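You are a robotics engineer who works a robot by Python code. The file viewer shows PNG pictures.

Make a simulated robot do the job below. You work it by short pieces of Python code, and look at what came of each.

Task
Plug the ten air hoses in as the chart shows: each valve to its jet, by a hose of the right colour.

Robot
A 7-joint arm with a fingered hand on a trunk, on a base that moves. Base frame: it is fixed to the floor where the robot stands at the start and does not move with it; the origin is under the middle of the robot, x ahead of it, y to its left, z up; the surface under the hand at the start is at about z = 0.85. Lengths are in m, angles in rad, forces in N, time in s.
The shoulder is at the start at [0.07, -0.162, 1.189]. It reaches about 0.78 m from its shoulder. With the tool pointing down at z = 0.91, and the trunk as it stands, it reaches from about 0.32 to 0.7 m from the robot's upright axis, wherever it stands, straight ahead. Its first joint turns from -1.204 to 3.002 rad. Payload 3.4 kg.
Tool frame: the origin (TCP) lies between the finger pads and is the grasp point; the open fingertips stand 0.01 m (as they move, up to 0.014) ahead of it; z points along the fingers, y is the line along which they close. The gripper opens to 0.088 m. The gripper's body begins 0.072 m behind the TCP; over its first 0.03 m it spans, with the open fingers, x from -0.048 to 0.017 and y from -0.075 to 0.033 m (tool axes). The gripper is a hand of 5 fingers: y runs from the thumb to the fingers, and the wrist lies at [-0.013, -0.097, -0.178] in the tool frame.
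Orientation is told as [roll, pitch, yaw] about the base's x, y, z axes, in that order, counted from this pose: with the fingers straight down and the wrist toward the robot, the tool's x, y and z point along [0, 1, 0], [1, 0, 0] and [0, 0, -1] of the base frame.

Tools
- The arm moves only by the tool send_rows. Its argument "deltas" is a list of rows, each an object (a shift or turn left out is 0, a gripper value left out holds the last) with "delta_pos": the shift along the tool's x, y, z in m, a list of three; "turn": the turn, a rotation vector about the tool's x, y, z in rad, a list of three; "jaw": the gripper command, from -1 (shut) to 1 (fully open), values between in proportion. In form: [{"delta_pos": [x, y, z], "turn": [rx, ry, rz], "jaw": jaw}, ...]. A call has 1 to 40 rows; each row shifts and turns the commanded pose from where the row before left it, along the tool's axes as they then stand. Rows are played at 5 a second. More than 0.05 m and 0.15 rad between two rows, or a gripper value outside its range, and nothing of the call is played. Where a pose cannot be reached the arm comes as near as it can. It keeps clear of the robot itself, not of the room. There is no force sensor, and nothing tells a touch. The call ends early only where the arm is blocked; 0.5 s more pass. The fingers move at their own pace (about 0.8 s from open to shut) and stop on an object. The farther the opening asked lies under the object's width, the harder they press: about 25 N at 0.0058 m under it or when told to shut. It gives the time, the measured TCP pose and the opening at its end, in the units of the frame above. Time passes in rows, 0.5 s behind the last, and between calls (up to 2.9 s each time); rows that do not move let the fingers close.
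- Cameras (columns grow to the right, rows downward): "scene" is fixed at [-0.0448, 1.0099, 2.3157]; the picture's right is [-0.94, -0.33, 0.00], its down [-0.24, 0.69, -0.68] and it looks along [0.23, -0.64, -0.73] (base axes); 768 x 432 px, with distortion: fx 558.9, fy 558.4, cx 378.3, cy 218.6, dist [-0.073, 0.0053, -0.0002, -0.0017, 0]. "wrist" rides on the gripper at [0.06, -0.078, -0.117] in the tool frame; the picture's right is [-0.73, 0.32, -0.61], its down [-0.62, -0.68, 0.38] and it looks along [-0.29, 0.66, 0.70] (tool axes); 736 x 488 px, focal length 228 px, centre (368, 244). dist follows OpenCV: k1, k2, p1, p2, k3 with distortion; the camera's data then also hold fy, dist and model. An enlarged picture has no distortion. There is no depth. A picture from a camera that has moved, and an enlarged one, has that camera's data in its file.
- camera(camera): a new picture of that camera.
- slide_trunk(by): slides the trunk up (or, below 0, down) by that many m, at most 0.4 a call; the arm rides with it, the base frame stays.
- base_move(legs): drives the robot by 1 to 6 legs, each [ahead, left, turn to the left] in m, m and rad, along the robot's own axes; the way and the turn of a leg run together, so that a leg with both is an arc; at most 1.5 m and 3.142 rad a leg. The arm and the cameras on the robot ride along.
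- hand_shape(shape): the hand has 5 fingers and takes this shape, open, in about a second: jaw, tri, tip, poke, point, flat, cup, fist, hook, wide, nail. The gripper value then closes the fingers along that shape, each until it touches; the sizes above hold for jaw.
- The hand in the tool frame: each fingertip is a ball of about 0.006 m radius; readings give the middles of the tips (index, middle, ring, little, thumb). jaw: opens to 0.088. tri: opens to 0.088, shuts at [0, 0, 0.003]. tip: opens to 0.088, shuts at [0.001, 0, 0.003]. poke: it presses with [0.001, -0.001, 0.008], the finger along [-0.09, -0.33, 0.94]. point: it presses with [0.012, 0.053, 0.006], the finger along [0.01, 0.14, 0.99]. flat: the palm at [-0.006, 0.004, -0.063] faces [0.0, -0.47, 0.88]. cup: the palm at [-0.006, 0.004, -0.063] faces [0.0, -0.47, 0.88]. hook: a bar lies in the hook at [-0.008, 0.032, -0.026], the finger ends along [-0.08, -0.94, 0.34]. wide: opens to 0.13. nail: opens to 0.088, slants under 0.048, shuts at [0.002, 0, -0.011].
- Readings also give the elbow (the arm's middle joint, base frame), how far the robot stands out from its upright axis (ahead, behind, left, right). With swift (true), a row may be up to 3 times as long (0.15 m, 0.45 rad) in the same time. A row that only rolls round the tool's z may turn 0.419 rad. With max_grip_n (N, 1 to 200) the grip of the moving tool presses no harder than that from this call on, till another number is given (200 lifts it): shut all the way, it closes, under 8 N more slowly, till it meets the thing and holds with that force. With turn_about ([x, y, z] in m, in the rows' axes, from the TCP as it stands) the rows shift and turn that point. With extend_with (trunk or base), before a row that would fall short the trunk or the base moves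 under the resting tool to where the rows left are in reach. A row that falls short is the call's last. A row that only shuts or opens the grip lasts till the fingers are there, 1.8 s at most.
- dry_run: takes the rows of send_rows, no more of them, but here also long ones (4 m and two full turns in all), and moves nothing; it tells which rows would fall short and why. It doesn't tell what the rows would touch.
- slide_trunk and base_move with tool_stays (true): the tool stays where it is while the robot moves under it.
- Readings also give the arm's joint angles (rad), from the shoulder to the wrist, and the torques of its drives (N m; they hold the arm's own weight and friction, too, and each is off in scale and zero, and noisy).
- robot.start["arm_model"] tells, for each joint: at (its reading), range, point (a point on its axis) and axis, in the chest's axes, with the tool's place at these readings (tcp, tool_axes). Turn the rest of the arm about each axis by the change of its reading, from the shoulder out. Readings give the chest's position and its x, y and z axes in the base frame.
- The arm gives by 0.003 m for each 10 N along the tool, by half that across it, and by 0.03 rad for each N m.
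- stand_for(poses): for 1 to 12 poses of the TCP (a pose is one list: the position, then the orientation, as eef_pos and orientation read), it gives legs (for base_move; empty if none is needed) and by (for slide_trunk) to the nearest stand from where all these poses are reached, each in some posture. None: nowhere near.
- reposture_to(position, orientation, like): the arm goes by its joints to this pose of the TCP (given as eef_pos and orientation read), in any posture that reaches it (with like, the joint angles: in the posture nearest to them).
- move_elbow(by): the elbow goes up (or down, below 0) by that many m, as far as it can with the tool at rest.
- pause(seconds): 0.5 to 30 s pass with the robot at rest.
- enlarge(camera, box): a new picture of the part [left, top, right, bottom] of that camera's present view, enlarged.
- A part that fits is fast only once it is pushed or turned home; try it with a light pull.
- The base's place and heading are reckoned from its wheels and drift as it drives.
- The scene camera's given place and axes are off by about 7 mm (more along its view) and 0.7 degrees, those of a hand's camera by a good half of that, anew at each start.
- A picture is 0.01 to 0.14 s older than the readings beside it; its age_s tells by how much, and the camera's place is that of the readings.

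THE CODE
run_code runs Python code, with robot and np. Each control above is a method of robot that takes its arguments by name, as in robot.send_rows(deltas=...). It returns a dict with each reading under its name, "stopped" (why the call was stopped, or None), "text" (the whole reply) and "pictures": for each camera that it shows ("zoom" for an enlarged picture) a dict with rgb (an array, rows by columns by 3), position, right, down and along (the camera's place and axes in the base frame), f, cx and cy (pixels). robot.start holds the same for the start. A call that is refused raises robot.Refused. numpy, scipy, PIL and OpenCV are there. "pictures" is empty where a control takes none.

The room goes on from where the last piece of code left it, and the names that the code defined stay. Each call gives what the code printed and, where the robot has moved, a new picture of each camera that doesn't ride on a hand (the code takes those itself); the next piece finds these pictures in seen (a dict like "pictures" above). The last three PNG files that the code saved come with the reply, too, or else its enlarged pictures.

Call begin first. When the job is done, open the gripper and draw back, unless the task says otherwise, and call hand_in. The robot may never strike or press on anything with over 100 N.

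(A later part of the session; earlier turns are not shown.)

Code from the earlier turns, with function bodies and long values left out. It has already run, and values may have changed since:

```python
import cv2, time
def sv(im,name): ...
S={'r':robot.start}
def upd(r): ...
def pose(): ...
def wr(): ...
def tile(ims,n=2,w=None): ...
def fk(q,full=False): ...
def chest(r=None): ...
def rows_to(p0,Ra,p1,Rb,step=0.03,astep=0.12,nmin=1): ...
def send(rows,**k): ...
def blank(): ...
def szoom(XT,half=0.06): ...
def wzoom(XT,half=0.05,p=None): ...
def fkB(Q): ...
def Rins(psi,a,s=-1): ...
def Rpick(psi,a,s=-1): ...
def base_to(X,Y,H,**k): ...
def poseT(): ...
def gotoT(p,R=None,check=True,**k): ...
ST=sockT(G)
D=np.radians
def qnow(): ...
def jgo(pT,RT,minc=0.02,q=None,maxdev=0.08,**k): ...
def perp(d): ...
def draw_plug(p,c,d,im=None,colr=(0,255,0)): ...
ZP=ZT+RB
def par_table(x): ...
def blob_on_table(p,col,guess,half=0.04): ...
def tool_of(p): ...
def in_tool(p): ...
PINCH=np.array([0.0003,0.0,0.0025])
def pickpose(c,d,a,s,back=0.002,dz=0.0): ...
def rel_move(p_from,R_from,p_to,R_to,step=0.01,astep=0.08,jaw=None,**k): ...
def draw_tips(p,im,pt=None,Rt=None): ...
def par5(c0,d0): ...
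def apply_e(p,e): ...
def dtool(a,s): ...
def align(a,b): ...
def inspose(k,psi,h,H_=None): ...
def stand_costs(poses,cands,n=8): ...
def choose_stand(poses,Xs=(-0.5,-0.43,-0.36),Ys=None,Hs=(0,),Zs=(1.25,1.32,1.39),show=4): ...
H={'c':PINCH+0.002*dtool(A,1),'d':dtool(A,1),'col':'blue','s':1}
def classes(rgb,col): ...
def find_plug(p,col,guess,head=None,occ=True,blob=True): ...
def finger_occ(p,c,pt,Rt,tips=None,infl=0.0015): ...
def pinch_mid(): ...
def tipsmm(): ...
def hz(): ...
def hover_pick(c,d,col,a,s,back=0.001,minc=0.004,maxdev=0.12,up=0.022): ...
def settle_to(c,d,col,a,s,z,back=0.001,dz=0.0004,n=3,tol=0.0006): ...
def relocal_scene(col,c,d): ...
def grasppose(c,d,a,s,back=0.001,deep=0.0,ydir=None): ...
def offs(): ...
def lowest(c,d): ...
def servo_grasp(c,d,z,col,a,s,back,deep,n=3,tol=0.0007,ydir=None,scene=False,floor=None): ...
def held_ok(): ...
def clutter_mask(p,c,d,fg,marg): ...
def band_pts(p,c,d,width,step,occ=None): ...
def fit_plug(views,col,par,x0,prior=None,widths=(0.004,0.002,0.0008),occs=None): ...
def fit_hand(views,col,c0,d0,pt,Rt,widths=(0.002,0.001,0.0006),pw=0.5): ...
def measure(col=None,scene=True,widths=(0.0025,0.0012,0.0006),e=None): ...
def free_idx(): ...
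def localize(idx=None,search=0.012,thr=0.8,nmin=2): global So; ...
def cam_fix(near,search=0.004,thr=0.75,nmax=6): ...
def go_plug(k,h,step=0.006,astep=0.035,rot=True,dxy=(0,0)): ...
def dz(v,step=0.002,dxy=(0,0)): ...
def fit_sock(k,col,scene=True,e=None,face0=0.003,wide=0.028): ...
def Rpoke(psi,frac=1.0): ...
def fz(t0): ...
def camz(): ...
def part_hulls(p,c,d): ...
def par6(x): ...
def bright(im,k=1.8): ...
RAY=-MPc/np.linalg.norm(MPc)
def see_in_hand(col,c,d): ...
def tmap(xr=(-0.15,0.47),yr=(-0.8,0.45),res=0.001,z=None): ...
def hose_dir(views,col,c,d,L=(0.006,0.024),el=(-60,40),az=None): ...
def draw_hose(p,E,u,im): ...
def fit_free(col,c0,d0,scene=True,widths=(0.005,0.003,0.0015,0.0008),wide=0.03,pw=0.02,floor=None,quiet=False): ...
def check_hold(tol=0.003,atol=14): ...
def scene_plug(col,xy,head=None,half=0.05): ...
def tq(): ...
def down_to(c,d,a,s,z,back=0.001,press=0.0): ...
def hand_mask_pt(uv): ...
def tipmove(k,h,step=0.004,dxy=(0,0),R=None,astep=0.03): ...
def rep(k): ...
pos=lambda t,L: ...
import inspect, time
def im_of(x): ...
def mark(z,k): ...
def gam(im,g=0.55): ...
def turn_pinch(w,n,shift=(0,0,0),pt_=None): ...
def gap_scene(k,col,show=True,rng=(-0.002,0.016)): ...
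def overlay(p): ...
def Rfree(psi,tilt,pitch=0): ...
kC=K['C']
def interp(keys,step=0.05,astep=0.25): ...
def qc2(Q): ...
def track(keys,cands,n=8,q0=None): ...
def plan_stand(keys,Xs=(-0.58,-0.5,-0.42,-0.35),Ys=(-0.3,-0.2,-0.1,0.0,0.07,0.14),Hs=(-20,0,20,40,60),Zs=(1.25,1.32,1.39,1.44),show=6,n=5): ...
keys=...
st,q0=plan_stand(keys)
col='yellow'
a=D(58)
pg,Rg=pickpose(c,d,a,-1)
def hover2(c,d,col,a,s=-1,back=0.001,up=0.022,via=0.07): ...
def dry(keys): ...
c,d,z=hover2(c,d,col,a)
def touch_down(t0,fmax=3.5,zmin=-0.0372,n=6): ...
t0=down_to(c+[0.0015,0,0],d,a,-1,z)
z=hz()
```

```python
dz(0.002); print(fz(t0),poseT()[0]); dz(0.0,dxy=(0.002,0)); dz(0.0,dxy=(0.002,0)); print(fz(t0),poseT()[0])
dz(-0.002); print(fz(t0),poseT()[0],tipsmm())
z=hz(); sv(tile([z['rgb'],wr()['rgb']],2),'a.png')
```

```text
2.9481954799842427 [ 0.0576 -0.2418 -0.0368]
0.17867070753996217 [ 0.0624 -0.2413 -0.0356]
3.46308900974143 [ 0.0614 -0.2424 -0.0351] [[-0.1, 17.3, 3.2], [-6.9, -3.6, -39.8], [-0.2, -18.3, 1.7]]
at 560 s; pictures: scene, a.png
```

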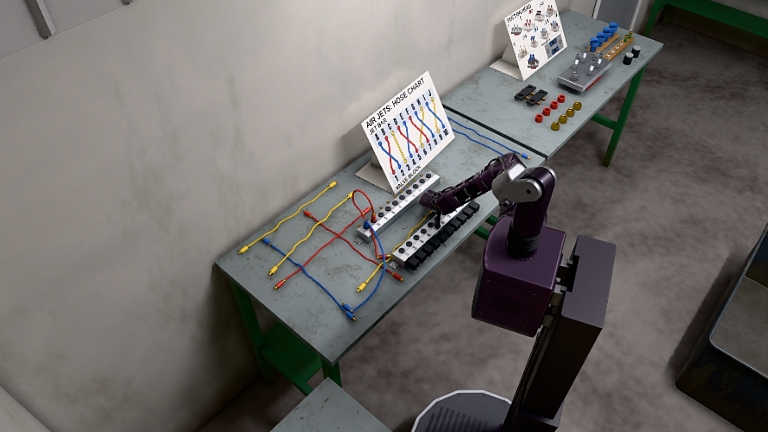

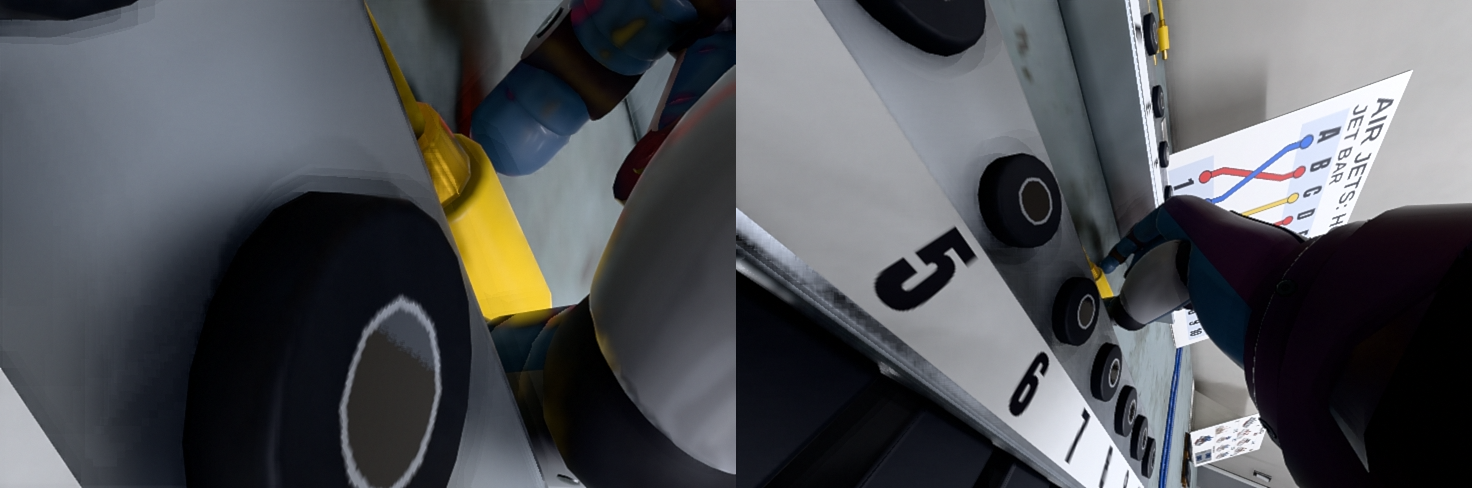

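```python
send([{'jaw':-1},{}],max_grip_n=11); print(tipsmm(),S['r']['grip_width'])
pt,Rt=poseT()
rel_move(pt,Rt,pt+[0.002,-0.004,0.012],Rt,step=0.004); pt,Rt=poseT()
rel_move(pt,Rt,pt+[0.004,-0.03,0.04],Rt,step=0.01)
H.update(col=col,s=-1,c=PINCH+0.001*dtool(a,-1),d=dtool(a,-1))
measure(scene=False,widths=(0.004,0.0025,0.0012,0.0006)); print(tipsmm())
sv(tile(H['ims']+[szoom([0.04,0.05,ZP],0.07)['rgb']],2),'a.png')
```

```text
[[0.0, 12.0, 4.4], [-6.6, -3.3, -40.3], [-0.3, -12.0, 2.9]] 0.004
plug c [ 0.0698 -0.2788  0.0107] d [ 0.141 -0.988  0.062] err 0.12 | tool c [0.2 0.4 3.4] d [-0.877  0.025  0.48 ] a 61.3 w 0.0079 out 0.7 along 0.5
[[0.1, 10.9, 4.1], [-7.5, -1.7, -48.5], [-0.3, -12.0, 2.9]]
at 564 s; pictures: scene, a.png
```

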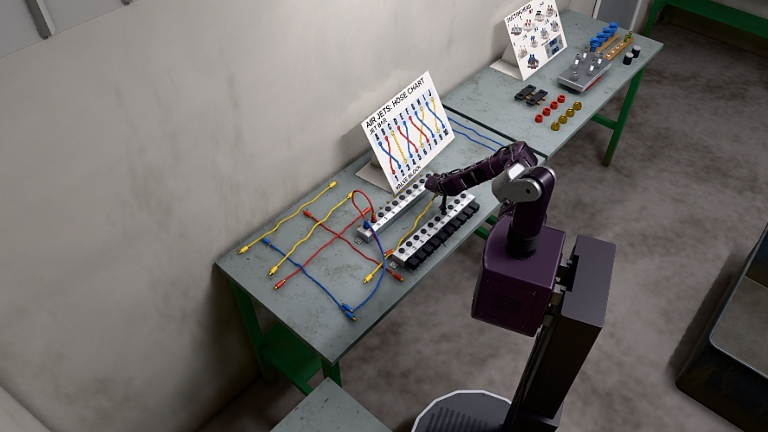

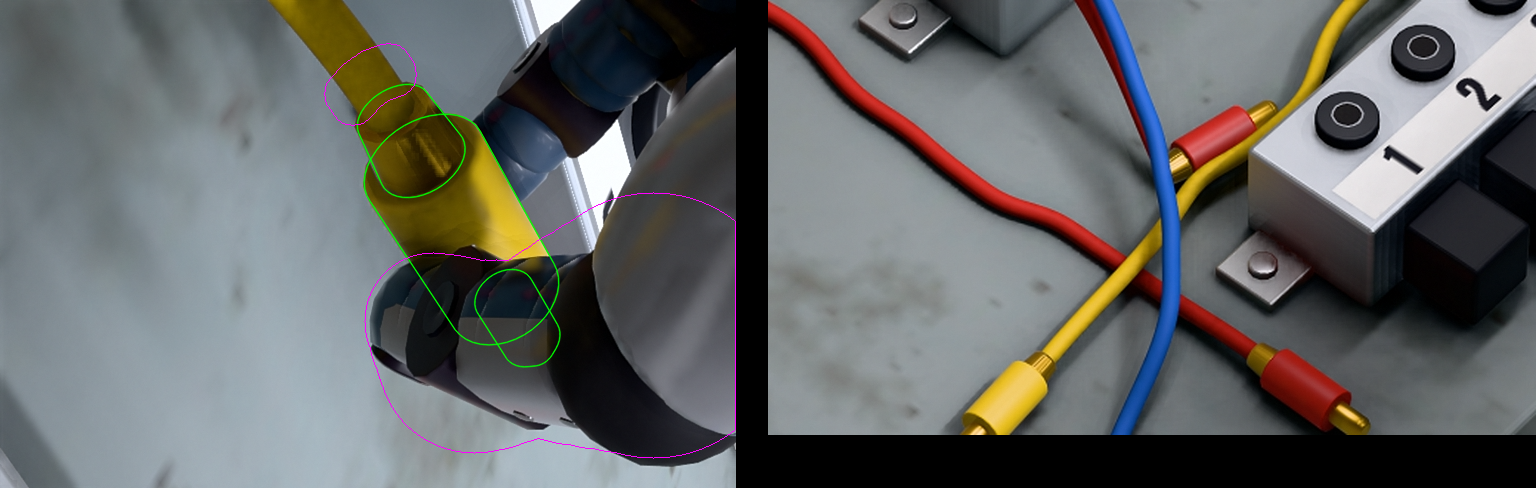

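```python
def carry(keys,step=0.02,astep=0.04):
    pt,Rt=poseT(); rows=[]
    for p_,R_ in keys:
        p_=np.array(p_,float); R_=Rt if R_ is None else R_; rows+=rows_to(pt,Rt,p_,R_,step,astep); pt,Rt=p_,R_
    return send(rows)
def look(): measure(scene=False,widths=(0.004,0.0025,0.0012,0.0006))
carry([([0.085,-0.40,0.02],None),([0.08,-0.50,0.03],None)],step=0.015)
look()
sv(tile(H['ims']+[szoom([0.04,-0.02,ZP],0.09)['rgb']],2),'a.png')
```

```text
plug c [ 0.0866 -0.4447  0.0175] d [ 0.142 -0.982  0.124] err 0.17 | tool c [-0.   1.3  4.3] d [-0.905  0.026  0.424] a 64.9 w 0.006 out 1.5 along 1.1
at 568 s; pictures: scene, a.png
```

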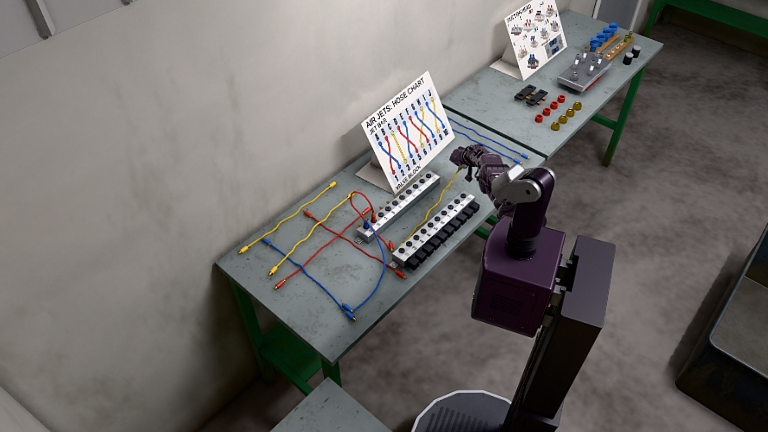

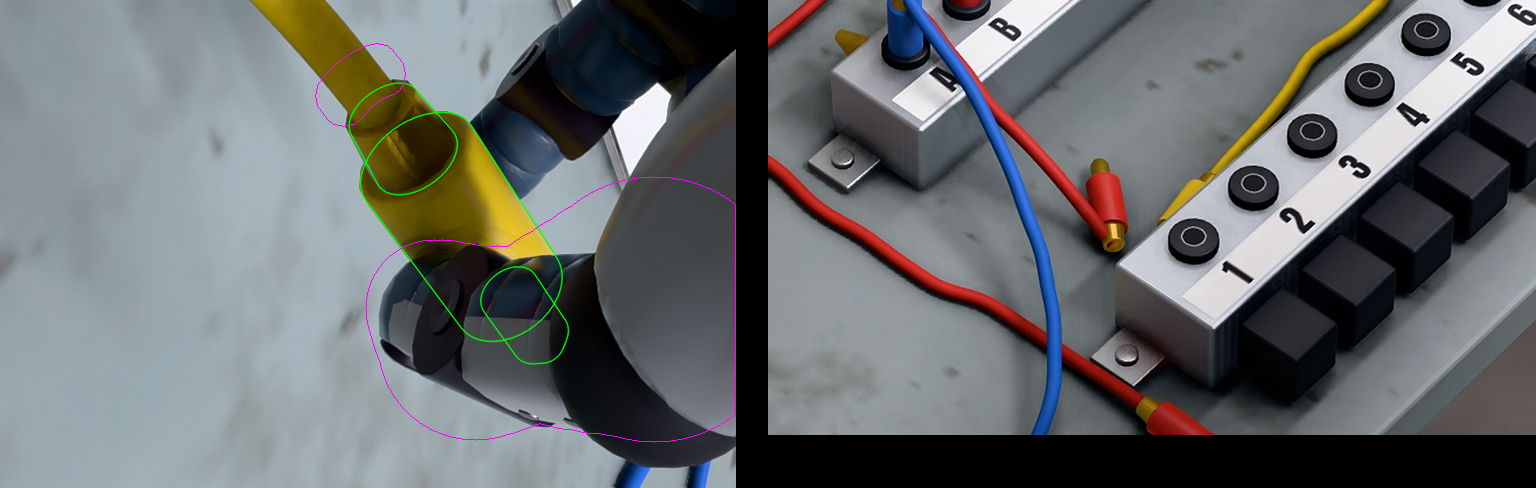

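```python
print(S['r']['text'][:900]); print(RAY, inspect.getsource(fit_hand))
def out0():
    d_=H['d']; n=np.cross(d_,[0,1.,0])*H['s']; n/=np.linalg.norm(n); o=H['c']-RAY*H['c'][1]/RAY[1]-PINCH
    return round(1000*o@n,1),round(1000*o@d_,1)
print(out0()); blank()
```

```text
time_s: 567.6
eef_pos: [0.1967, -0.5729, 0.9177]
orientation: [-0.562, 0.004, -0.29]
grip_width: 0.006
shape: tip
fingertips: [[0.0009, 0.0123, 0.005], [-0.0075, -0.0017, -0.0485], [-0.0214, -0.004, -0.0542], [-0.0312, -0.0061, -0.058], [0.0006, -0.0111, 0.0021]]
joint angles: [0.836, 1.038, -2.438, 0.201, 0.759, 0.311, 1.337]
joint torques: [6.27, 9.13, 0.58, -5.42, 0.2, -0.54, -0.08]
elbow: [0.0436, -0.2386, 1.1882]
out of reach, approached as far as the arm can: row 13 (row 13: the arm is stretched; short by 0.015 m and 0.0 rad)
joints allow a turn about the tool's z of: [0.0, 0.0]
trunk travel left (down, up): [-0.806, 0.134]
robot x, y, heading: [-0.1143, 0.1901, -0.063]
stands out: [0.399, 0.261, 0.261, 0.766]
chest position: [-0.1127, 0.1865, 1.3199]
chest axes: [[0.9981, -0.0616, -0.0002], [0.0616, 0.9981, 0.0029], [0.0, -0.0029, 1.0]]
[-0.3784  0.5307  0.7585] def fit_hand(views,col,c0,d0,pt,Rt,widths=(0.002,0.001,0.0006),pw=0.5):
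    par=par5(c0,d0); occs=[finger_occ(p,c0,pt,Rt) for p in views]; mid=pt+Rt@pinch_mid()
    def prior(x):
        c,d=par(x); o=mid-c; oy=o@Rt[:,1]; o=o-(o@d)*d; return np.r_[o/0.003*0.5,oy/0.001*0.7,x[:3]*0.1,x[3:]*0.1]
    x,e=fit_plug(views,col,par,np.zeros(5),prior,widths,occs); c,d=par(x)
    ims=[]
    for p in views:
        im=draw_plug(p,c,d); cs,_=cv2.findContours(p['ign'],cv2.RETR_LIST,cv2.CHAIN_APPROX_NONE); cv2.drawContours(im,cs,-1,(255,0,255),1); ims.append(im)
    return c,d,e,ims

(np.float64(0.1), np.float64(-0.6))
at 568 s; pictures: n.png
```

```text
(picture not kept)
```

```python
k1=[([0.07,-0.41,0.12],Rfree(0,D(-30),D(5))),([0.07,-0.43,0.39],Rfree(D(-10),D(-25),D(30)))]
k2=[([0.09,-0.30,0.30],Rfree(D(-25),D(-10),D(20))),([0.12,-0.15,0.16],Rfree(D(-45),D(20),D(5))),(ST[kC]+[0,-0.01,0.06],Rins(D(-55),D(40)))]
if dry(k1+k2):
    carry(k1,step=0.02); look(); print(out0())
    sv(tile(H['ims']+[szoom([0.07,-0.33,0.15],0.25)['rgb'],wr()['rgb']],2),'a.png')
```

```text
10 rows every row is in reach
fingertips at the last pose, as now bent (base frame): [[0.407, -0.279, 0.955], [0.365, -0.274, 0.
plug c [ 0.0632 -0.4331  0.3946] d [-0.188 -0.829  0.527] err 0.33 | tool c [-6.7  0.8  1.9] d [-0.971  0.224 -0.079] a 94.6 w 0.0065 out -0.1 along 7.1
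(np.float64(-1.2), np.float64(6.4))
at 573 s; pictures: scene, a.png
```

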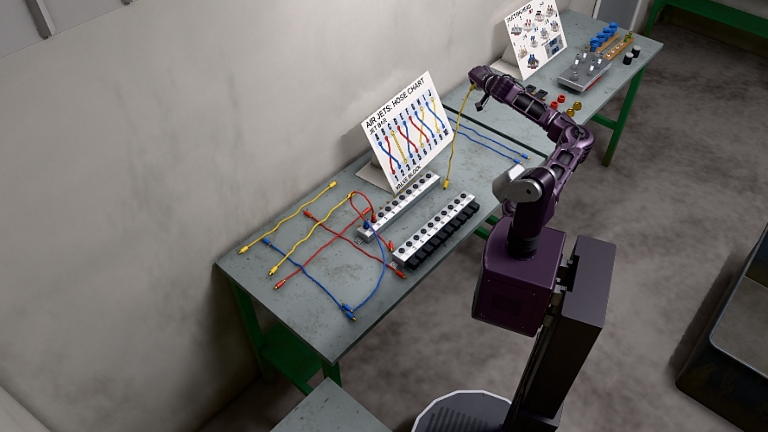

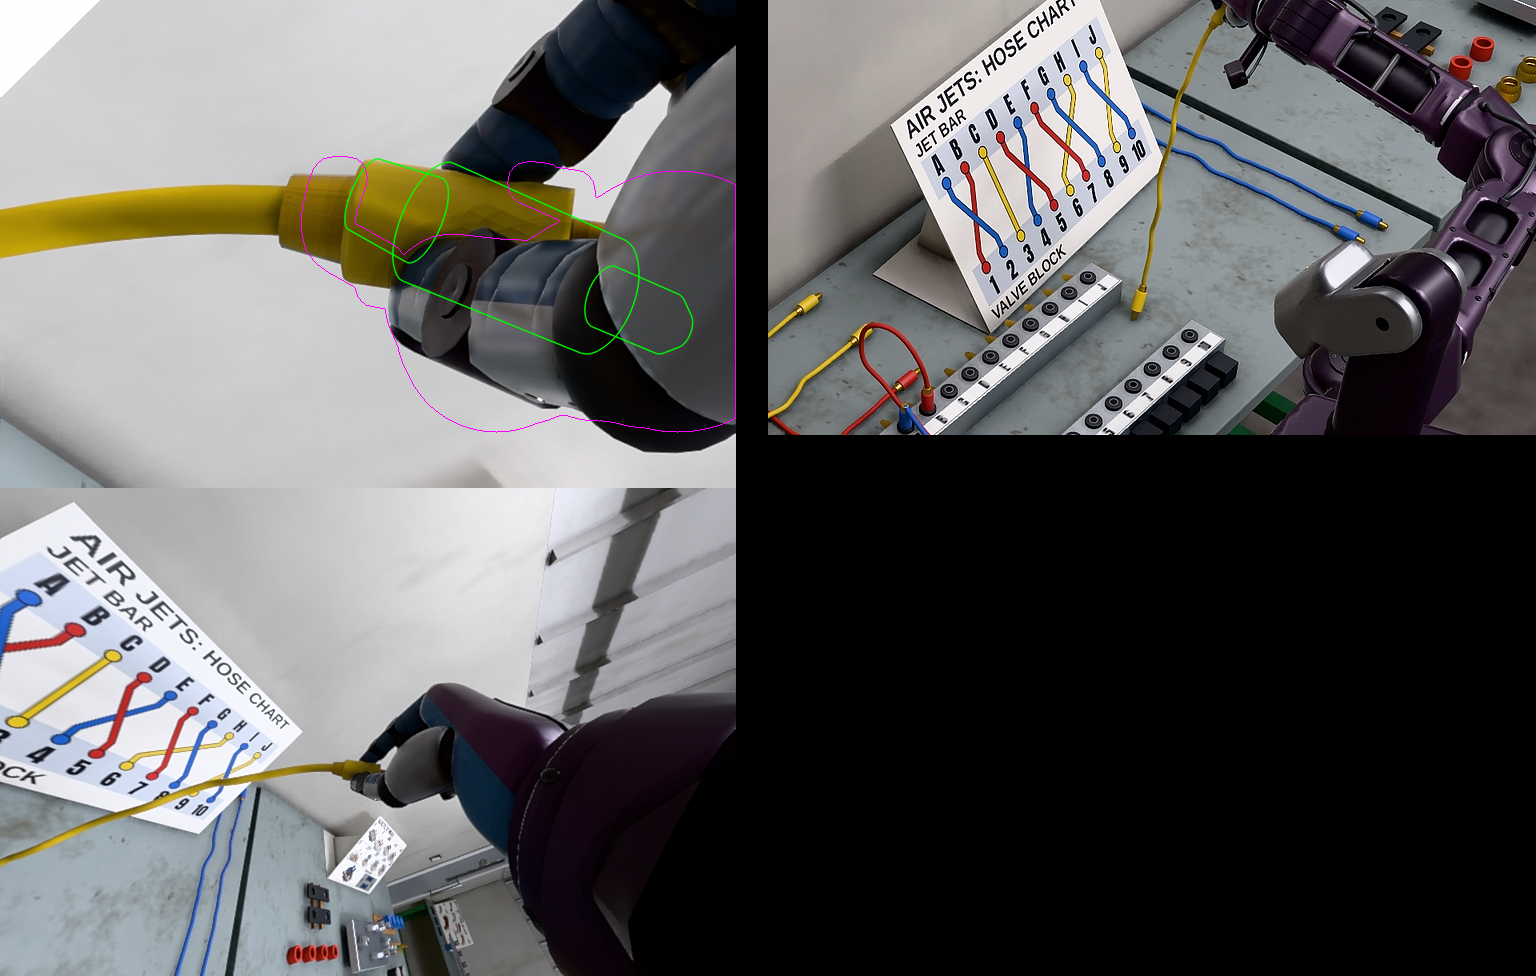

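```python
def refit(col=None,As=(60,80,100,120,140)):
    "in-hand fit from several starting angles"
    z=hz(); pt,Rt=tool_of(z); best=None; col=col or H['col']
    for a_ in As:
        c_,d_,e_,ims=fit_hand([z],col,pt+Rt@PINCH,Rt@dtool(D(a_),-1),pt,Rt,(0.004,0.002,0.001)); ign=z['ign']
        b,w=classes(z['rgb'],col); m=np.zeros(b.shape,np.uint8); [cv2.fillConvexPoly(m,h.round().astype(np.int32),1) for h in part_hulls(z,c_,d_)]
        oc=finger_occ(z,c_,pt,Rt); vis=(m>0)&(oc==0); fg=np.maximum(b,w)>0.5
        sc=(fg&vis).sum()-2*((~fg)&vis).sum()
        if best is None or sc>best[0]: best=(sc,c_,d_)
    H['c']=Rt.T@(best[1]-pt); H['d']=Rt.T@best[2]; measure(scene=False); print(out0())
refit()
keys=[([0.13,-0.68,0.39],Rfree(D(-10),D(-25),D(30))),([0.08,-0.56,0.2],Rfree(D(-30),D(-27),D(10))),([-0.01,-0.48,-0.036],Rfree(D(-45),D(-28))),([0.0,-0.45,0.04],Rfree(D(-45),D(-20))),([0.08,-0.25,0.08],Rfree(D(-60),D(15))),(ST[kC]+[0,0,0.015],Rins(D(-70),D(40)))]
st,q0=plan_stand(keys,Ys=(-0.35,-0.25,-0.15,-0.05),Hs=(-20,0,20,40))
sv(H['ims'][0],'a.png')
```

```text
plug c [ 0.0673 -0.4297  0.3896] d [-0.351 -0.401  0.846] err 0.16 | tool c [-0.5  1.2  5.7] d [-0.778  0.184 -0.6  ] a 127.6 w 0.0065 out 3.1 along -1.1
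(np.float64(1.2), np.float64(-0.9))
here [31.55 30.55 31.54 33.03 35.49]
[-0.35 -0.05] 40 1.32 score 3.23 worst 2.16 [ 0.27  0.6   0.96  0.55 -1.28 -0.39 -0.71] [ 1.76 -0.07  2.17  1.28 -0.85 -0.41 -1.59]
[-0.35 -0.05] 40 1.25 score 3.88 worst 2.47 [ 1.1   0.83  0.35  0.45 -1.57 -0.34 -0.81] [ 2.03 -0.08  2.05  1.5  -0.79 -0.42 -1.57]
[-0.42 -0.05] 40 1.32 score 4.43 worst 2.89 [-0.37  0.49  0.85  0.33 -0.86 -0.76 -0.28] [ 0.2  -0.23 -1.33  1.07 -1.99 -0.4   2.81]
[-0.35 -0.05] 40 1.39 score 4.63 worst 3.37 [ 0.35  0.47  0.96  0.57 -1.23 -0.46 -0.82] [ 1.52 -0.12  2.26  1.   -0.88 -0.48 -1.61]
[-0.42 -0.05] 20 1.32 score 4.75 worst 4.01 [ 0.7   0.45 -0.23  0.51 -1.04 -0.68 -0.18] [ 0.55 -0.31 -1.83  0.87 -1.98 -0.38  2.87]
[-0.35 -0.05] 20 1.32 score 4.85 worst 4.02 [ 0.41  0.4   0.08  0.74 -0.94 -0.52 -0.19] [ 0.37 -0.3  -1.86  1.1  -2.07 -0.26  2.88]
at 573 s; pictures: a.png
```

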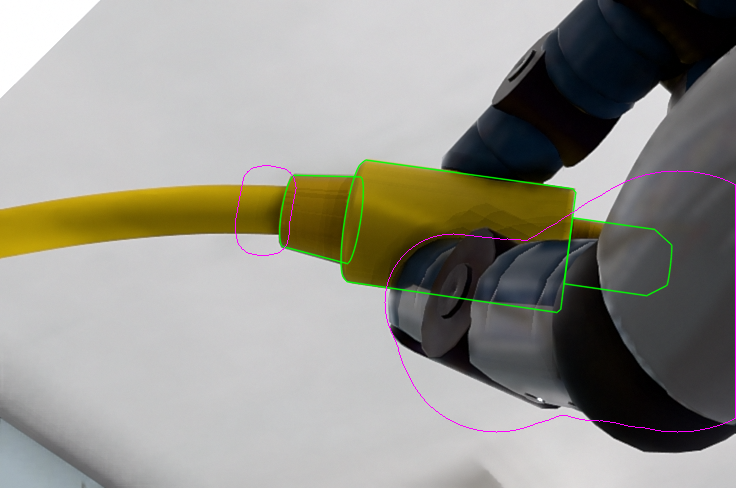

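```python
st1,q1=plan_stand(keys[:3],Ys=(-0.45,-0.35,-0.25,-0.15,-0.05),Hs=(-20,0,20,40),Zs=(1.25,1.32,1.39))
keys[-1]=(ST[kC]+[0,0,0.015],Rins(D(-60),D(40))); keys[-2]=([0.08,-0.25,0.08],Rfree(D(-55),D(15)))
st2,q2=plan_stand(keys[2:],Ys=(-0.15,-0.05,0.05,0.14),Hs=(-20,0,20,40),Zs=(1.18,1.25,1.32,1.39))
blank()
```

```text
here [40. 40. 40. 40.]
[-0.35 -0.25] 40 1.32 score 2.25 worst 1.42 [ 1.83  1.39 -0.61  0.68 -2.16 -0.57 -0.67] [ 0.83  0.06 -1.17  0.57 -2.28  0.01  1.31]
[-0.42 -0.25] 40 1.25 score 2.75 worst 1.96 [ 1.54  1.17 -0.38  0.41 -2.02 -0.57 -0.64] [ 0.34  0.26 -0.34  0.63 -2.18  0.1   0.96]
[-0.35 -0.35] 40 1.32 score 2.85 worst 2.08 [ 1.15  1.43 -0.54  0.99 -2.42 -0.55  0.21] [ 0.74 -0.17 -0.86  0.55 -2.18  0.3   1.28]
[-0.42 -0.25] 40 1.32 score 3.46 worst 2.33 [ 1.68  1.18 -0.63  0.5  -2.24 -0.62 -0.51] [ 0.81  0.09 -0.97  0.4  -2.21 -0.05  1.05]
[-0.35 -0.15] 20 1.32 score 3.58 worst 2.28 [ 1.83  0.93 -0.65  0.41 -2.11 -0.7  -0.8 ] [ 0.83  0.04 -1.    0.45 -2.45 -0.01  0.88]
[-0.35 -0.25] 20 1.32 score 3.74 worst 2.68 [ 1.66  0.9  -0.55  0.75 -2.27 -0.44 -0.42] [ 0.93 -0.21 -1.03  0.5  -2.34  0.25  0.99]
here [38.63 30.82 33.05 37.97 40.  ]
[-0.35 -0.05] 40 1.18 score 2.28 worst 1.59 [ 1.3   0.99 -1.46  0.64 -2.44 -0.4   0.58] [ 1.13  0.09 -0.81  0.95 -2.61  0.35  1.88]
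[-0.42 -0.05] 40 1.18 score 2.52 worst 1.73 [ 0.99  0.79 -1.17  0.46 -2.24 -0.51  0.62] [ 0.88  0.09 -0.4   0.71 -2.6   0.15  1.64]
[-0.35  0.05] 20 1.18 score 3.29 worst 2.29 [ 0.99  0.68 -1.01  0.39 -2.33 -0.55  0.37] [ 1.18 -0.   -0.8   0.87 -2.7   0.12  1.6 ]
[-0.35 -0.15] 40 1.18 score 3.59 worst 2.81 [ 0.65  0.7  -0.98  0.9  -2.36 -0.2   1.07] [ 1.21 -0.27 -0.76  0.76 -2.53  0.55  1.85]
[-0.35 -0.05] 40 1.25 score 3.65 worst 2.34 [ 1.09  0.63 -1.59  0.47 -2.54 -0.52  1.04] [ 1.48 -0.07 -1.46  0.76 -2.65  0.21  2.19]
[-0.42 -0.15] 40 1.18 score 4.21 worst 3.32 [ 0.54  0.67 -0.69  0.7  -2.16 -0.27  0.88] [ 1.09 -0.24 -0.51  0.55 -2.6   0.35  1.59]
at 573 s; pictures: n.png
```

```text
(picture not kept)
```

```python
def best_stand(p,R,Ymax=0.14):
    cands=[np.array([x,y,D(h),z]) for x in (-0.6,-0.5,-0.42,-0.34) for y in np.minimum(p[1]+np.array([-0.3,-0.1,0.1,0.25,0.4,0.55]),Ymax) for h in (-40,0,40,80) for z in (1.18,1.3,1.42)]
    sc,w,QS=track([(p,R)],cands,4); i=w.argmin(); return w[i],cands[i],QS[0,i],int((w<1.5).sum())
for a_ in (60,85):
  for psi in (-90,-60,-40,-20,0,120,150,180,210):
    w,cd,q,nn=best_stand(np.array([0.03,-0.5,-0.036]),Rpick(D(psi),D(a_)))
    print('pick a',a_,'psi',psi,'%.2f'%w,nn,cd[:2].round(2),round(np.degrees(cd[2])),cd[3],q.round(1))
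for psi in (-110,-90,-60,0,30,60,90):
    w,cd,q,nn=best_stand(np.array([0.159,-0.2,0.015]),Rins(D(psi),D(38)))
    print('ins psi',psi,'%.2f'%w,nn,cd[:2].round(2),round(np.degrees(cd[2])),cd[3],q.round(1))
blank()
```

```text
pick a 60 psi -90 0.61 4 [-0.34 -0.4 ] 80 1.18 [ 1.   0.8 -1.3  0.7 -1.2 -0.4  1.4]
pick a 60 psi -60 0.33 9 [-0.34 -0.4 ] 80 1.18 [ 0.8  0.8 -1.2  0.9 -1.7 -0.3  1.5]
pick a 60 psi -40 0.34 13 [-0.34 -0.4 ] 80 1.18 [ 0.7  0.7 -1.2  1.  -2.  -0.2  1.5]
pick a 60 psi -20 0.50 13 [-0.34 -0.6 ] 80 1.18 [ 1.1  0.2 -0.9  0.9 -1.7  0.4  1.4]
pick a 60 psi 0 0.52 10 [-0.42 -0.6 ] 80 1.18 [ 0.8  0.4 -0.6  0.8 -2.1  0.3  0.9]
pick a 60 psi 120 0.34 5 [-0.34 -0.6 ] 80 1.18 [ 0.1  0.7 -0.9  1.   2.1 -0.5  0.4]
pick a 60 psi 150 0.47 3 [-0.34 -0.6 ] 80 1.18 [-0.1  0.8 -0.7  0.8  1.5 -0.7  0.7]
pick a 60 psi 180 0.86 2 [-0.34 -0.6 ] 80 1.18 [-0.2  0.8 -0.5  0.6  0.9 -0.8  0.9]
pick a 60 psi 210 1.27 1 [-0.34 -0.6 ] 80 1.18 [ 0.7  0.7 -0.8  0.5 -0.3 -0.6  1.8]
pick a 85 psi -90 0.39 11 [-0.34 -0.4 ] 80 1.18 [ 0.9  0.9 -1.3  0.9 -1.8 -0.5  2.1]
pick a 85 psi -60 0.43 16 [-0.34 -0.6 ] 80 1.18 [ 0.9  0.3 -0.6  0.9 -1.6  0.2  2.1]
pick a 85 psi -40 0.40 18 [-0.34 -0.6 ] 80 1.18 [ 0.9  0.3 -0.7  1.  -1.9  0.3  1.9]
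pick a 85 psi -20 0.44 14 [-0.42 -0.6 ] 80 1.18 [ 0.6  0.5 -0.6  0.9 -2.2 -0.   1.4]
pick a 85 psi 0 0.76 11 [-0.42 -0.6 ] 80 1.18 [ 1.   0.6 -1.   1.  -2.5 -0.1  1.2]
pick a 85 psi 120 0.51 4 [-0.34 -0.6 ] 80 1.18 [-0.3  0.9 -0.5  0.8  1.7 -0.8  1.3]
pick a 85 psi 150 0.77 2 [-0.34 -0.6 ] 80 1.18 [-0.4  0.9 -0.3  0.7  1.3 -0.8  1.4]
pick a 85 psi 180 1.04 3 [-0.34 -0.6 ] 80 1.18 [-0.3  0.9 -0.2  0.6  0.5 -0.9  1.7]
pick a 85 psi 210 0.80 3 [-0.34 -0.4 ] 80 1.18 [ 1.1  1.  -1.4  0.6 -0.9 -0.6  2.1]
ins psi -110 0.77 5 [-0.34 -0.1 ] 80 1.18 [ 1.8  1.1 -1.5  0.8 -2.1  0.4  2.3]
ins psi -90 0.90 8 [-0.34  0.05] 40 1.18 [ 0.8  0.6 -0.7  0.9 -2.4 -0.   2.2]
ins psi -60 0.79 5 [-0.34 -0.3 ] 80 1.18 [ 1.1  0.6 -1.1  1.  -2.4  0.3  2.4]
ins psi 0 0.82 3 [-0.34 -0.3 ] 80 1.18 [ 2.3  1.6 -1.4  0.8 -2.2 -0.7  0.1]
ins psi 30 1.74 0 [-0.34 -0.5 ] 80 1.18 [ 2.3  0.8 -1.7  0.5 -2.1 -1.   0.2]
ins psi 60 4.57 0 [-0.34 -0.3 ] 80 1.18 [ 2.1  1.2 -1.3  0.2 -0.7 -0.6 -1.7]
ins psi 90 20.00 0 [-0.6 -0.5] -40 1.18 [ 2.  -0.4 -1.6  0.2  1.2 -1.4  3. ]
at 573 s; pictures: n.png
```

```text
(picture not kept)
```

```python
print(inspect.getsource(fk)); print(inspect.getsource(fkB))
cp,cR=chest(); p_,R_=fk(qnow()); print(cp+cR@p_, pose()[0])
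import types
used=set()
for n,f in list(globals().items()):
    if isinstance(f,types.FunctionType) and f.__globals__ is globals():
        def walk(co):
            import dis
            for i in dis.get_instructions(co):
                if i.opname=='LOAD_GLOBAL': used.add(i.argval)
            for c_ in co.co_consts:
                if isinstance(c_,types.CodeType): walk(c_)
        walk(f.__code__)
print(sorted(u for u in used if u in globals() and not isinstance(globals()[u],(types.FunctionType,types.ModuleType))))
blank()
```

```text
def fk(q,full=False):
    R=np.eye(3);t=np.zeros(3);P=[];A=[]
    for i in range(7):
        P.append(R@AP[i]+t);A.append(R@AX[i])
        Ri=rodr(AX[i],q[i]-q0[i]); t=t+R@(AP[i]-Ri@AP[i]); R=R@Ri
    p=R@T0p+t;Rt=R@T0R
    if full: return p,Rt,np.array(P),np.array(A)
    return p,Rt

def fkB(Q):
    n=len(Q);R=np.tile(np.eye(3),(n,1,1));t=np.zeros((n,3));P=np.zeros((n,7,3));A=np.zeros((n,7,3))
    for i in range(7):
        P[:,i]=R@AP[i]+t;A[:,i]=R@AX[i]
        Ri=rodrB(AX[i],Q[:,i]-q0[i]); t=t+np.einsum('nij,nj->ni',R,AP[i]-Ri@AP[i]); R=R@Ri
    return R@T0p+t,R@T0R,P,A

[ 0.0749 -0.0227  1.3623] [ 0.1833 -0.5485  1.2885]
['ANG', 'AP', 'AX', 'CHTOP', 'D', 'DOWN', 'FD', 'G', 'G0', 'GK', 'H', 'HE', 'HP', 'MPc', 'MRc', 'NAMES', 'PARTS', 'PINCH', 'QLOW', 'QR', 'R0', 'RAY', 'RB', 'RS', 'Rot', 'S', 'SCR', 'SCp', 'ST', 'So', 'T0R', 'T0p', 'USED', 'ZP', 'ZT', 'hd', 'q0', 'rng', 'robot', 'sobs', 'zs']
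at 573 s; pictures: n.png
```

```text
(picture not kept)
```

```python
q0=np.array(robot.start['arm_model']['at']); cp,cR=chest(); p_,R_=fk(qnow()); print(cp+cR@p_, pose()[0])
for a_ in (60,85):
  for psi in (-120,-90,-60,-40,0,120,150,180,210):
    w,cd,q,nn=best_stand(np.array([0.03,-0.5,-0.036]),Rpick(D(psi),D(a_)))
    print('pick a',a_,'psi',psi,'%.2f'%w,nn,cd[:2].round(2),round(np.degrees(cd[2])),cd[3],q.round(1))
for psi in (-110,-90,-60,0,30,60,90):
    w,cd,q,nn=best_stand(np.array([0.159,-0.2,0.015]),Rins(D(psi),D(38)))
    print('ins psi',psi,'%.2f'%w,nn,cd[:2].round(2),round(np.degrees(cd[2])),cd[3],q.round(1))
st1,qs1=plan_stand(keys,Ys=(-0.35,-0.25,-0.15,-0.05,0.05),Hs=(-20,0,20,40),Zs=(1.25,1.32,1.39))
blank()
```

```text
[ 0.1837 -0.5469  1.2887] [ 0.1833 -0.5485  1.2885]
pick a 60 psi -120 0.38 14 [-0.34 -0.4 ] 80 1.3 [-0.1  1.6 -1.6  1.6 -0.5  0.7 -0.9]
pick a 60 psi -90 0.37 28 [-0.34 -0.25] 80 1.3 [-0.3  1.5 -1.7  1.6 -0.9  0.3 -1.1]
pick a 60 psi -60 0.27 38 [-0.34  0.05] 40 1.3 [-0.2  1.5 -1.6  1.2  1.  -0.5  2.1]
pick a 60 psi -40 0.24 52 [-0.5   0.05] 40 1.18 [ 0.1  1.7 -1.5  1.1  1.3 -0.5  1.3]
pick a 60 psi 0 0.07 76 [-0.42  0.05] 0 1.3 [ 0.5  1.2 -1.1  1.2  0.3 -0.4  0.7]
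pick a 60 psi 120 0.07 82 [-0.42 -0.6 ] 40 1.42 [ 0.4  0.9 -1.4  1.3 -0.4  0.1  0.4]
pick a 60 psi 150 0.08 52 [-0.34 -0.8 ] 80 1.42 [ 0.1  1.  -1.   1.3 -0.1  0.2  0.1]
pick a 60 psi 180 0.16 30 [-0.34 -0.8 ] 80 1.3 [ 0.5  1.3 -1.4  1.6 -0.5  0.6  0.4]
pick a 60 psi 210 0.35 15 [-0.34 -0.6 ] 80 1.3 [ 0.1  1.6 -1.4  1.6 -0.4  0.8 -0.3]
pick a 85 psi -120 0.25 34 [-0.34 -0.4 ] 80 1.42 [ 0.   1.3 -1.7  1.5 -1.4  0.5  0.2]
pick a 85 psi -90 0.32 54 [-0.42 -0.25] 80 1.42 [-0.3  1.2 -1.7  1.1 -1.5  0.3 -0.3]
pick a 85 psi -60 0.23 61 [-0.34  0.05] 0 1.3 [ 0.6  1.3 -1.3  1.4  0.6 -0.8  1.7]
pick a 85 psi -40 0.10 70 [-0.34  0.05] 0 1.3 [ 0.3  1.4 -1.1  1.4  0.5 -0.5  1.5]
pick a 85 psi 0 0.06 91 [-0.34 -0.1 ] 0 1.42 [ 0.1  1.  -0.9  1.3  0.1 -0.2  1.1]
pick a 85 psi 120 0.06 62 [-0.34 -0.8 ] 80 1.42 [ 0.4  1.  -1.4  1.3  0.1  0.1  0.8]
pick a 85 psi 150 0.13 44 [-0.34 -0.6 ] 80 1.42 [-0.1  1.2 -1.3  1.4  0.1  0.5  0.2]
pick a 85 psi 180 0.18 33 [-0.34 -0.6 ] 80 1.42 [ 0.2  1.2 -1.4  1.3 -0.5  0.6  0.4]
pick a 85 psi 210 0.21 32 [-0.34 -0.4 ] 80 1.42 [-0.1  1.3 -1.6  1.3 -0.5  0.5 -0.3]
ins psi -110 0.34 56 [-0.5   0.05] 80 1.3 [-0.2  1.5 -1.7  1.1 -1.7  0.5  0.5]
ins psi -90 0.42 68 [-0.5   0.05] 80 1.3 [-0.3  1.5 -1.7  1.3  0.4 -0.4 -1.8]
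ins psi -60 0.16 93 [-0.34  0.14] 0 1.42 [ 0.   0.5 -0.2  1.3 -0.1 -0.5  1.8]
ins psi 0 0.07 82 [-0.5 -0.3] 40 1.3 [ 0.5  1.  -0.8  1.3  0.6 -0.4  1.5]
ins psi 30 0.07 48 [-0.34 -0.3 ] 40 1.42 [ 0.4  0.9 -1.3  1.3  0.5  0.1  1.4]
ins psi 60 0.13 20 [-0.34 -0.5 ] 80 1.3 [ 0.3  1.5 -1.2  1.4  0.5  0.4  1.7]
ins psi 90 0.81 5 [-0.34 -0.5 ] 80 1.3 [ 0.7  1.3 -1.5  0.9 -0.1  1.   1.9]
here [30.19 26.27 40.   31.07]
[-0.5  -0.05] 40 1.39 score 2.10 worst 1.48 [ 0.94  1.9  -1.83  0.59  0.48  0.22  1.48] [ 0.21  0.67 -0.5   1.23 -0.25 -1.05  2.6 ]
[-0.35  0.05] -20 1.39 score 2.12 worst 1.39 [ 1.31  0.83 -0.78  0.6   1.3  -0.53 -0.74] [ 0.59  0.18 -1.39  1.26 -0.32 -1.03  2.49]
[-0.5  -0.05] 20 1.39 score 2.25 worst 1.51 [ 0.74  1.59 -0.83  0.82  1.23 -0.31  0.03] [ 0.71  0.44 -1.24  0.94 -0.1  -1.01  2.74]
[-0.35  0.05] 0 1.39 score 2.62 worst 1.87 [ 0.76  1.4  -0.5   0.84  1.52 -0.45 -0.63] [ 0.41  0.51 -1.15  1.51 -0.36 -1.15  2.58]
[-0.5  -0.05] 0 1.32 score 2.73 worst 1.59 [ 1.56  1.02 -1.15  0.64  1.03 -0.58 -0.19] [ 1.01  0.11 -1.61  0.89  0.15 -1.04  2.67]
[-0.35  0.05] 20 1.39 score 2.85 worst 2.08 [ 0.8   1.87 -1.54  0.73  0.49  0.33  1.27] [-0.05  0.65 -0.57  1.69 -0.44 -1.14  2.55]
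at 573 s; pictures: n.png
```

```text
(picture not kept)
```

```python
base_to(-0.5,-0.07,D(30),tool_stays=True)
r=upd(robot.slide_trunk(by=1.37-chest()[0][2],tool_stays=True)); print(r['stopped'],chest()[0],qnow().round(2),poseT()[0])
refit(As=(110,130,150))
dry(keys)
sv(tile([H['ims'][0],szoom([0.07,-0.45,0.1],0.25)['rgb']],2),'a.png')
```

```text
base [-0.5022 -0.0655  0.5342] None
None [-0.1949  0.0016  1.3661] [ 1.42  2.03 -1.42  2.2   0.41 -1.24  1.08] [ 0.0671 -0.4203  0.3916]
plug c [ 0.0685 -0.4235  0.3885] d [-0.422 -0.261  0.868] err 0.11 | tool c [0.2 0.5 4.6] d [-0.69   0.111 -0.716] a 136.1 w 0.0066 out 1.5 along -1.4
(np.float64(0.8), np.float64(-1.1))
13 rows every row is in reach
fingertips at the last pose, as now bent (base frame): [[0.411, -0.274, 0.91], [0.371, -0.268, 0.9
at 581 s; pictures: scene, a.png
```

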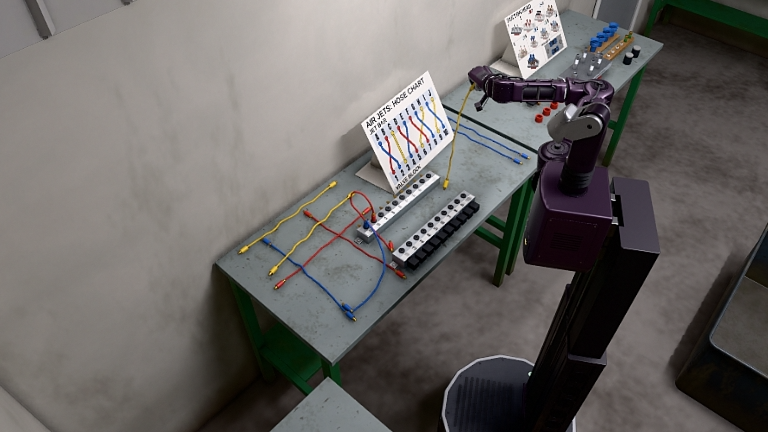

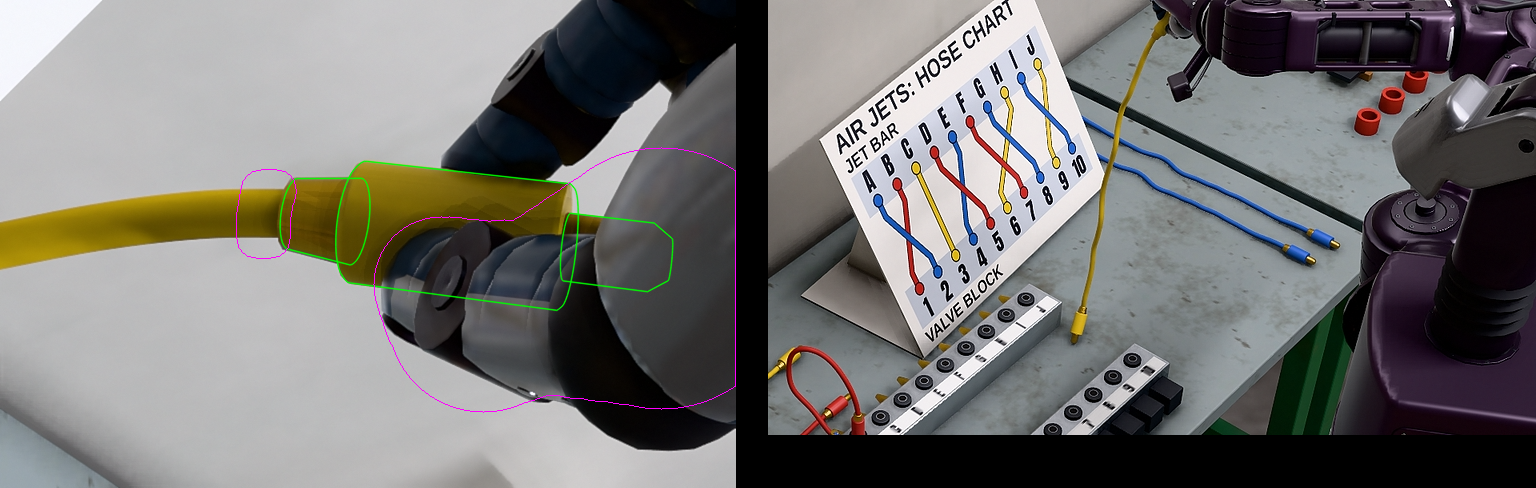

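```python
ka=[([0.08,-0.45,0.42],Rfree(D(-15),D(-25),D(30))),([0.125,-0.64,0.42],Rfree(D(-45),D(-25),D(25)))]
kb=[([0.115,-0.60,0.36],Rfree(D(-50),D(-25),D(20))),([0.075,-0.50,0.25],Rfree(D(-50),D(-27),D(12))),([0.02,-0.45,0.10],Rfree(D(-50),D(-28),D(3))),([0.0,-0.47,0.03],Rfree(D(-48),D(-28)))]
if dry(ka+kb+[([0.0,-0.48,-0.036],Rfree(D(-48),D(-28)))]):
    carry(ka,step=0.015); r=upd(robot.pause(seconds=1.0)); i1=szoom([0.1,-0.55,0.1],0.25)['rgb']
    carry(kb,step=0.015); refit(As=(80,100,120,140,160))
    sv(tile([H['ims'][0],i1,szoom([0.06,-0.5,0.0],0.15)['rgb'],wr()['rgb']],2),'a.png')
```

```text
10 rows would fall short: row 9, 10 (row 9: joint 1 at its end (1 is at the shoulder); short by 0.075 m and 0.07 rad; another posture of the arm reaches the last pose; with extend_with the robot looks for a place from which the rows are in reach)
fingertips at the last pose, as now bent (base frame): [[0.104, -0.583, 0.858], [0.116, -0.567, 0.907], [0.107, -0.568, 0.918], [0.1, -0.57, 0.927], [0.099, -0.567, 0.859]]
at 581 s; pictures: scene
```

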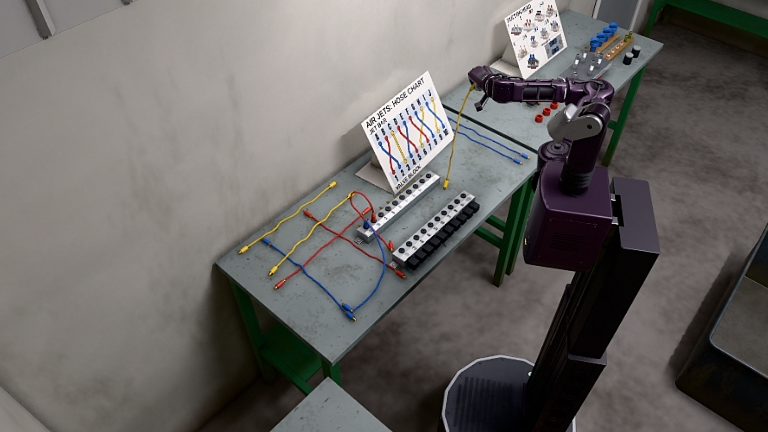

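```python
okk=None
for psi0,pit,zz in ((-40,35,0.42),(-35,30,0.42),(-30,35,0.42),(-25,30,0.42),(-15,30,0.42)):
    ka=[([0.08,-0.45,zz],Rfree(D(-12),D(-25),D(30))),([0.125,-0.64,zz],Rfree(D(psi0),D(-22),D(pit)))]
    kb=[([0.115,-0.60,0.36],Rfree(D(psi0-3),D(-22),D(pit-5))),([0.075,-0.50,0.25],Rfree(D(-42),D(-25),D(15))),([0.02,-0.45,0.10],Rfree(D(-45),D(-28),D(3))),([0.0,-0.47,0.03],Rfree(D(-45),D(-28)))]
    print(psi0,pit,end=' ')
    if dry(ka+kb+[([0.0,-0.48,-0.036],Rfree(D(-45),D(-28)))]): okk=1; break
if okk:
    carry(ka,step=0.015); r=upd(robot.pause(seconds=1.0)); i1=szoom([0.1,-0.55,0.1],0.25)['rgb']; print(qnow().round(2))
    if dry(kb):
        carry(kb,step=0.015); refit(As=(80,100,120,140,160)); print(qnow().round(2),poseT()[0])
    sv(tile([H['ims'][0],i1,szoom([0.06,-0.5,0.0],0.15)['rgb'],wr()['rgb']],2),'a.png')
```

```text
-40 35 10 rows every row is in reach
fingertips at the last pose, as now bent (base frame): [[0.104, -0.583, 0.858], [0.116, -0.567, 0.
[ 1.37  1.8  -1.31  1.26  0.37 -1.06  1.  ]
6 rows every row is in reach
fingertips at the last pose, as now bent (base frame): [[0.111, -0.573, 0.92], [0.122, -0.556, 0.9
plug c [-0.0046 -0.4681  0.0291] d [0.078 0.574 0.815] err 0.04 | tool c [-5.9 -1.3  1.4] d [ 0.023 -0.352 -0.936] a 178.6 w 0.0001 out 6.3 along 1.4
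(np.float64(7.2), np.float64(-0.9))
[ 0.83  1.37 -1.83  1.39  0.74 -1.09  1.8 ] [-0.0012 -0.4662  0.0281]
at 594 s; pictures: scene, a.png
```

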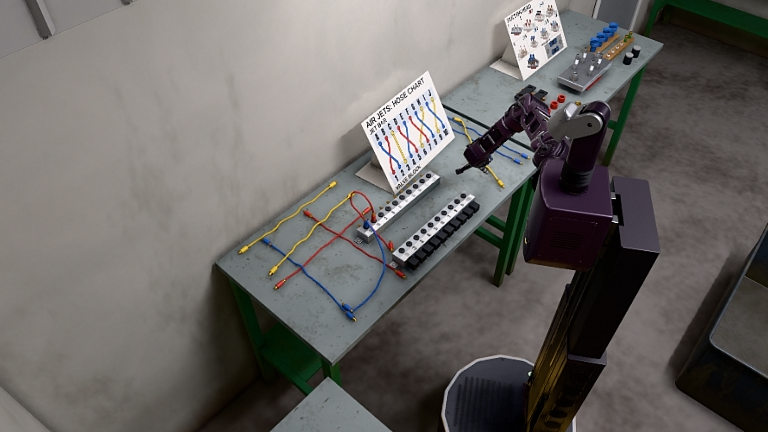

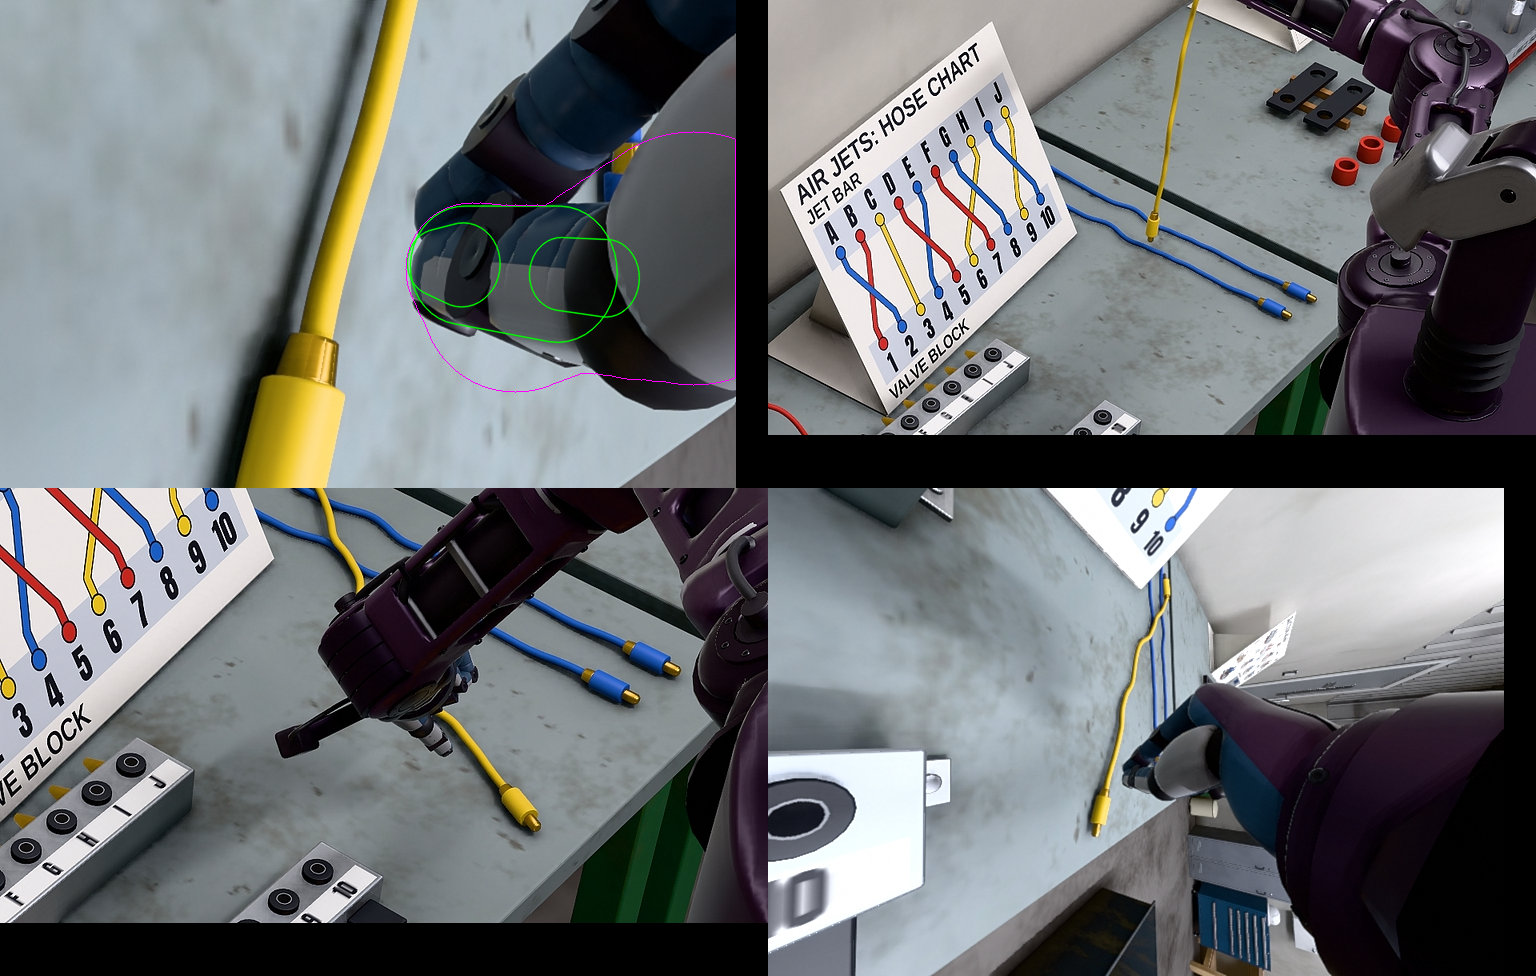

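```python
pt,Rt=poseT(); send([{'jaw':-0.4}])
gotoT([-0.03,-0.30,0.16],Rfree(D(-5),D(-10)),step=0.03)
p=localize(search=0.02); p=localize()
sv(tmap(),'b.png')
c,d,hs=scene_plug('red',[0.06,0.0],head=D(-35))
sv(tile([draw_plug(hs,c,d),wzoom(c,0.06)['rgb']],2),'a.png')
```

```text
localized ['3', '4', '5', '6', '7', '8', '9', '10', 'C', 'D', 'E', 'F', 'G', 'H', 'I', 'J'] res 0.03 shift [1.  3.4 0.2] turn [-2.3  1.1 -2.5]
localized ['3', '4', '5', '6', '7', '8', '9', '10', 'C', 'D', 'E', 'F', 'G', 'H', 'I', 'J'] res 0.02 shift [-0.  -0.   0.2] turn [-2.3  1.1 -0. ]
scene plug [ 0.0574 -0.0129 -0.0381] [ 0.758 -0.652  0.   ] 0.22
at 598 s; pictures: scene, b.png, a.png
```

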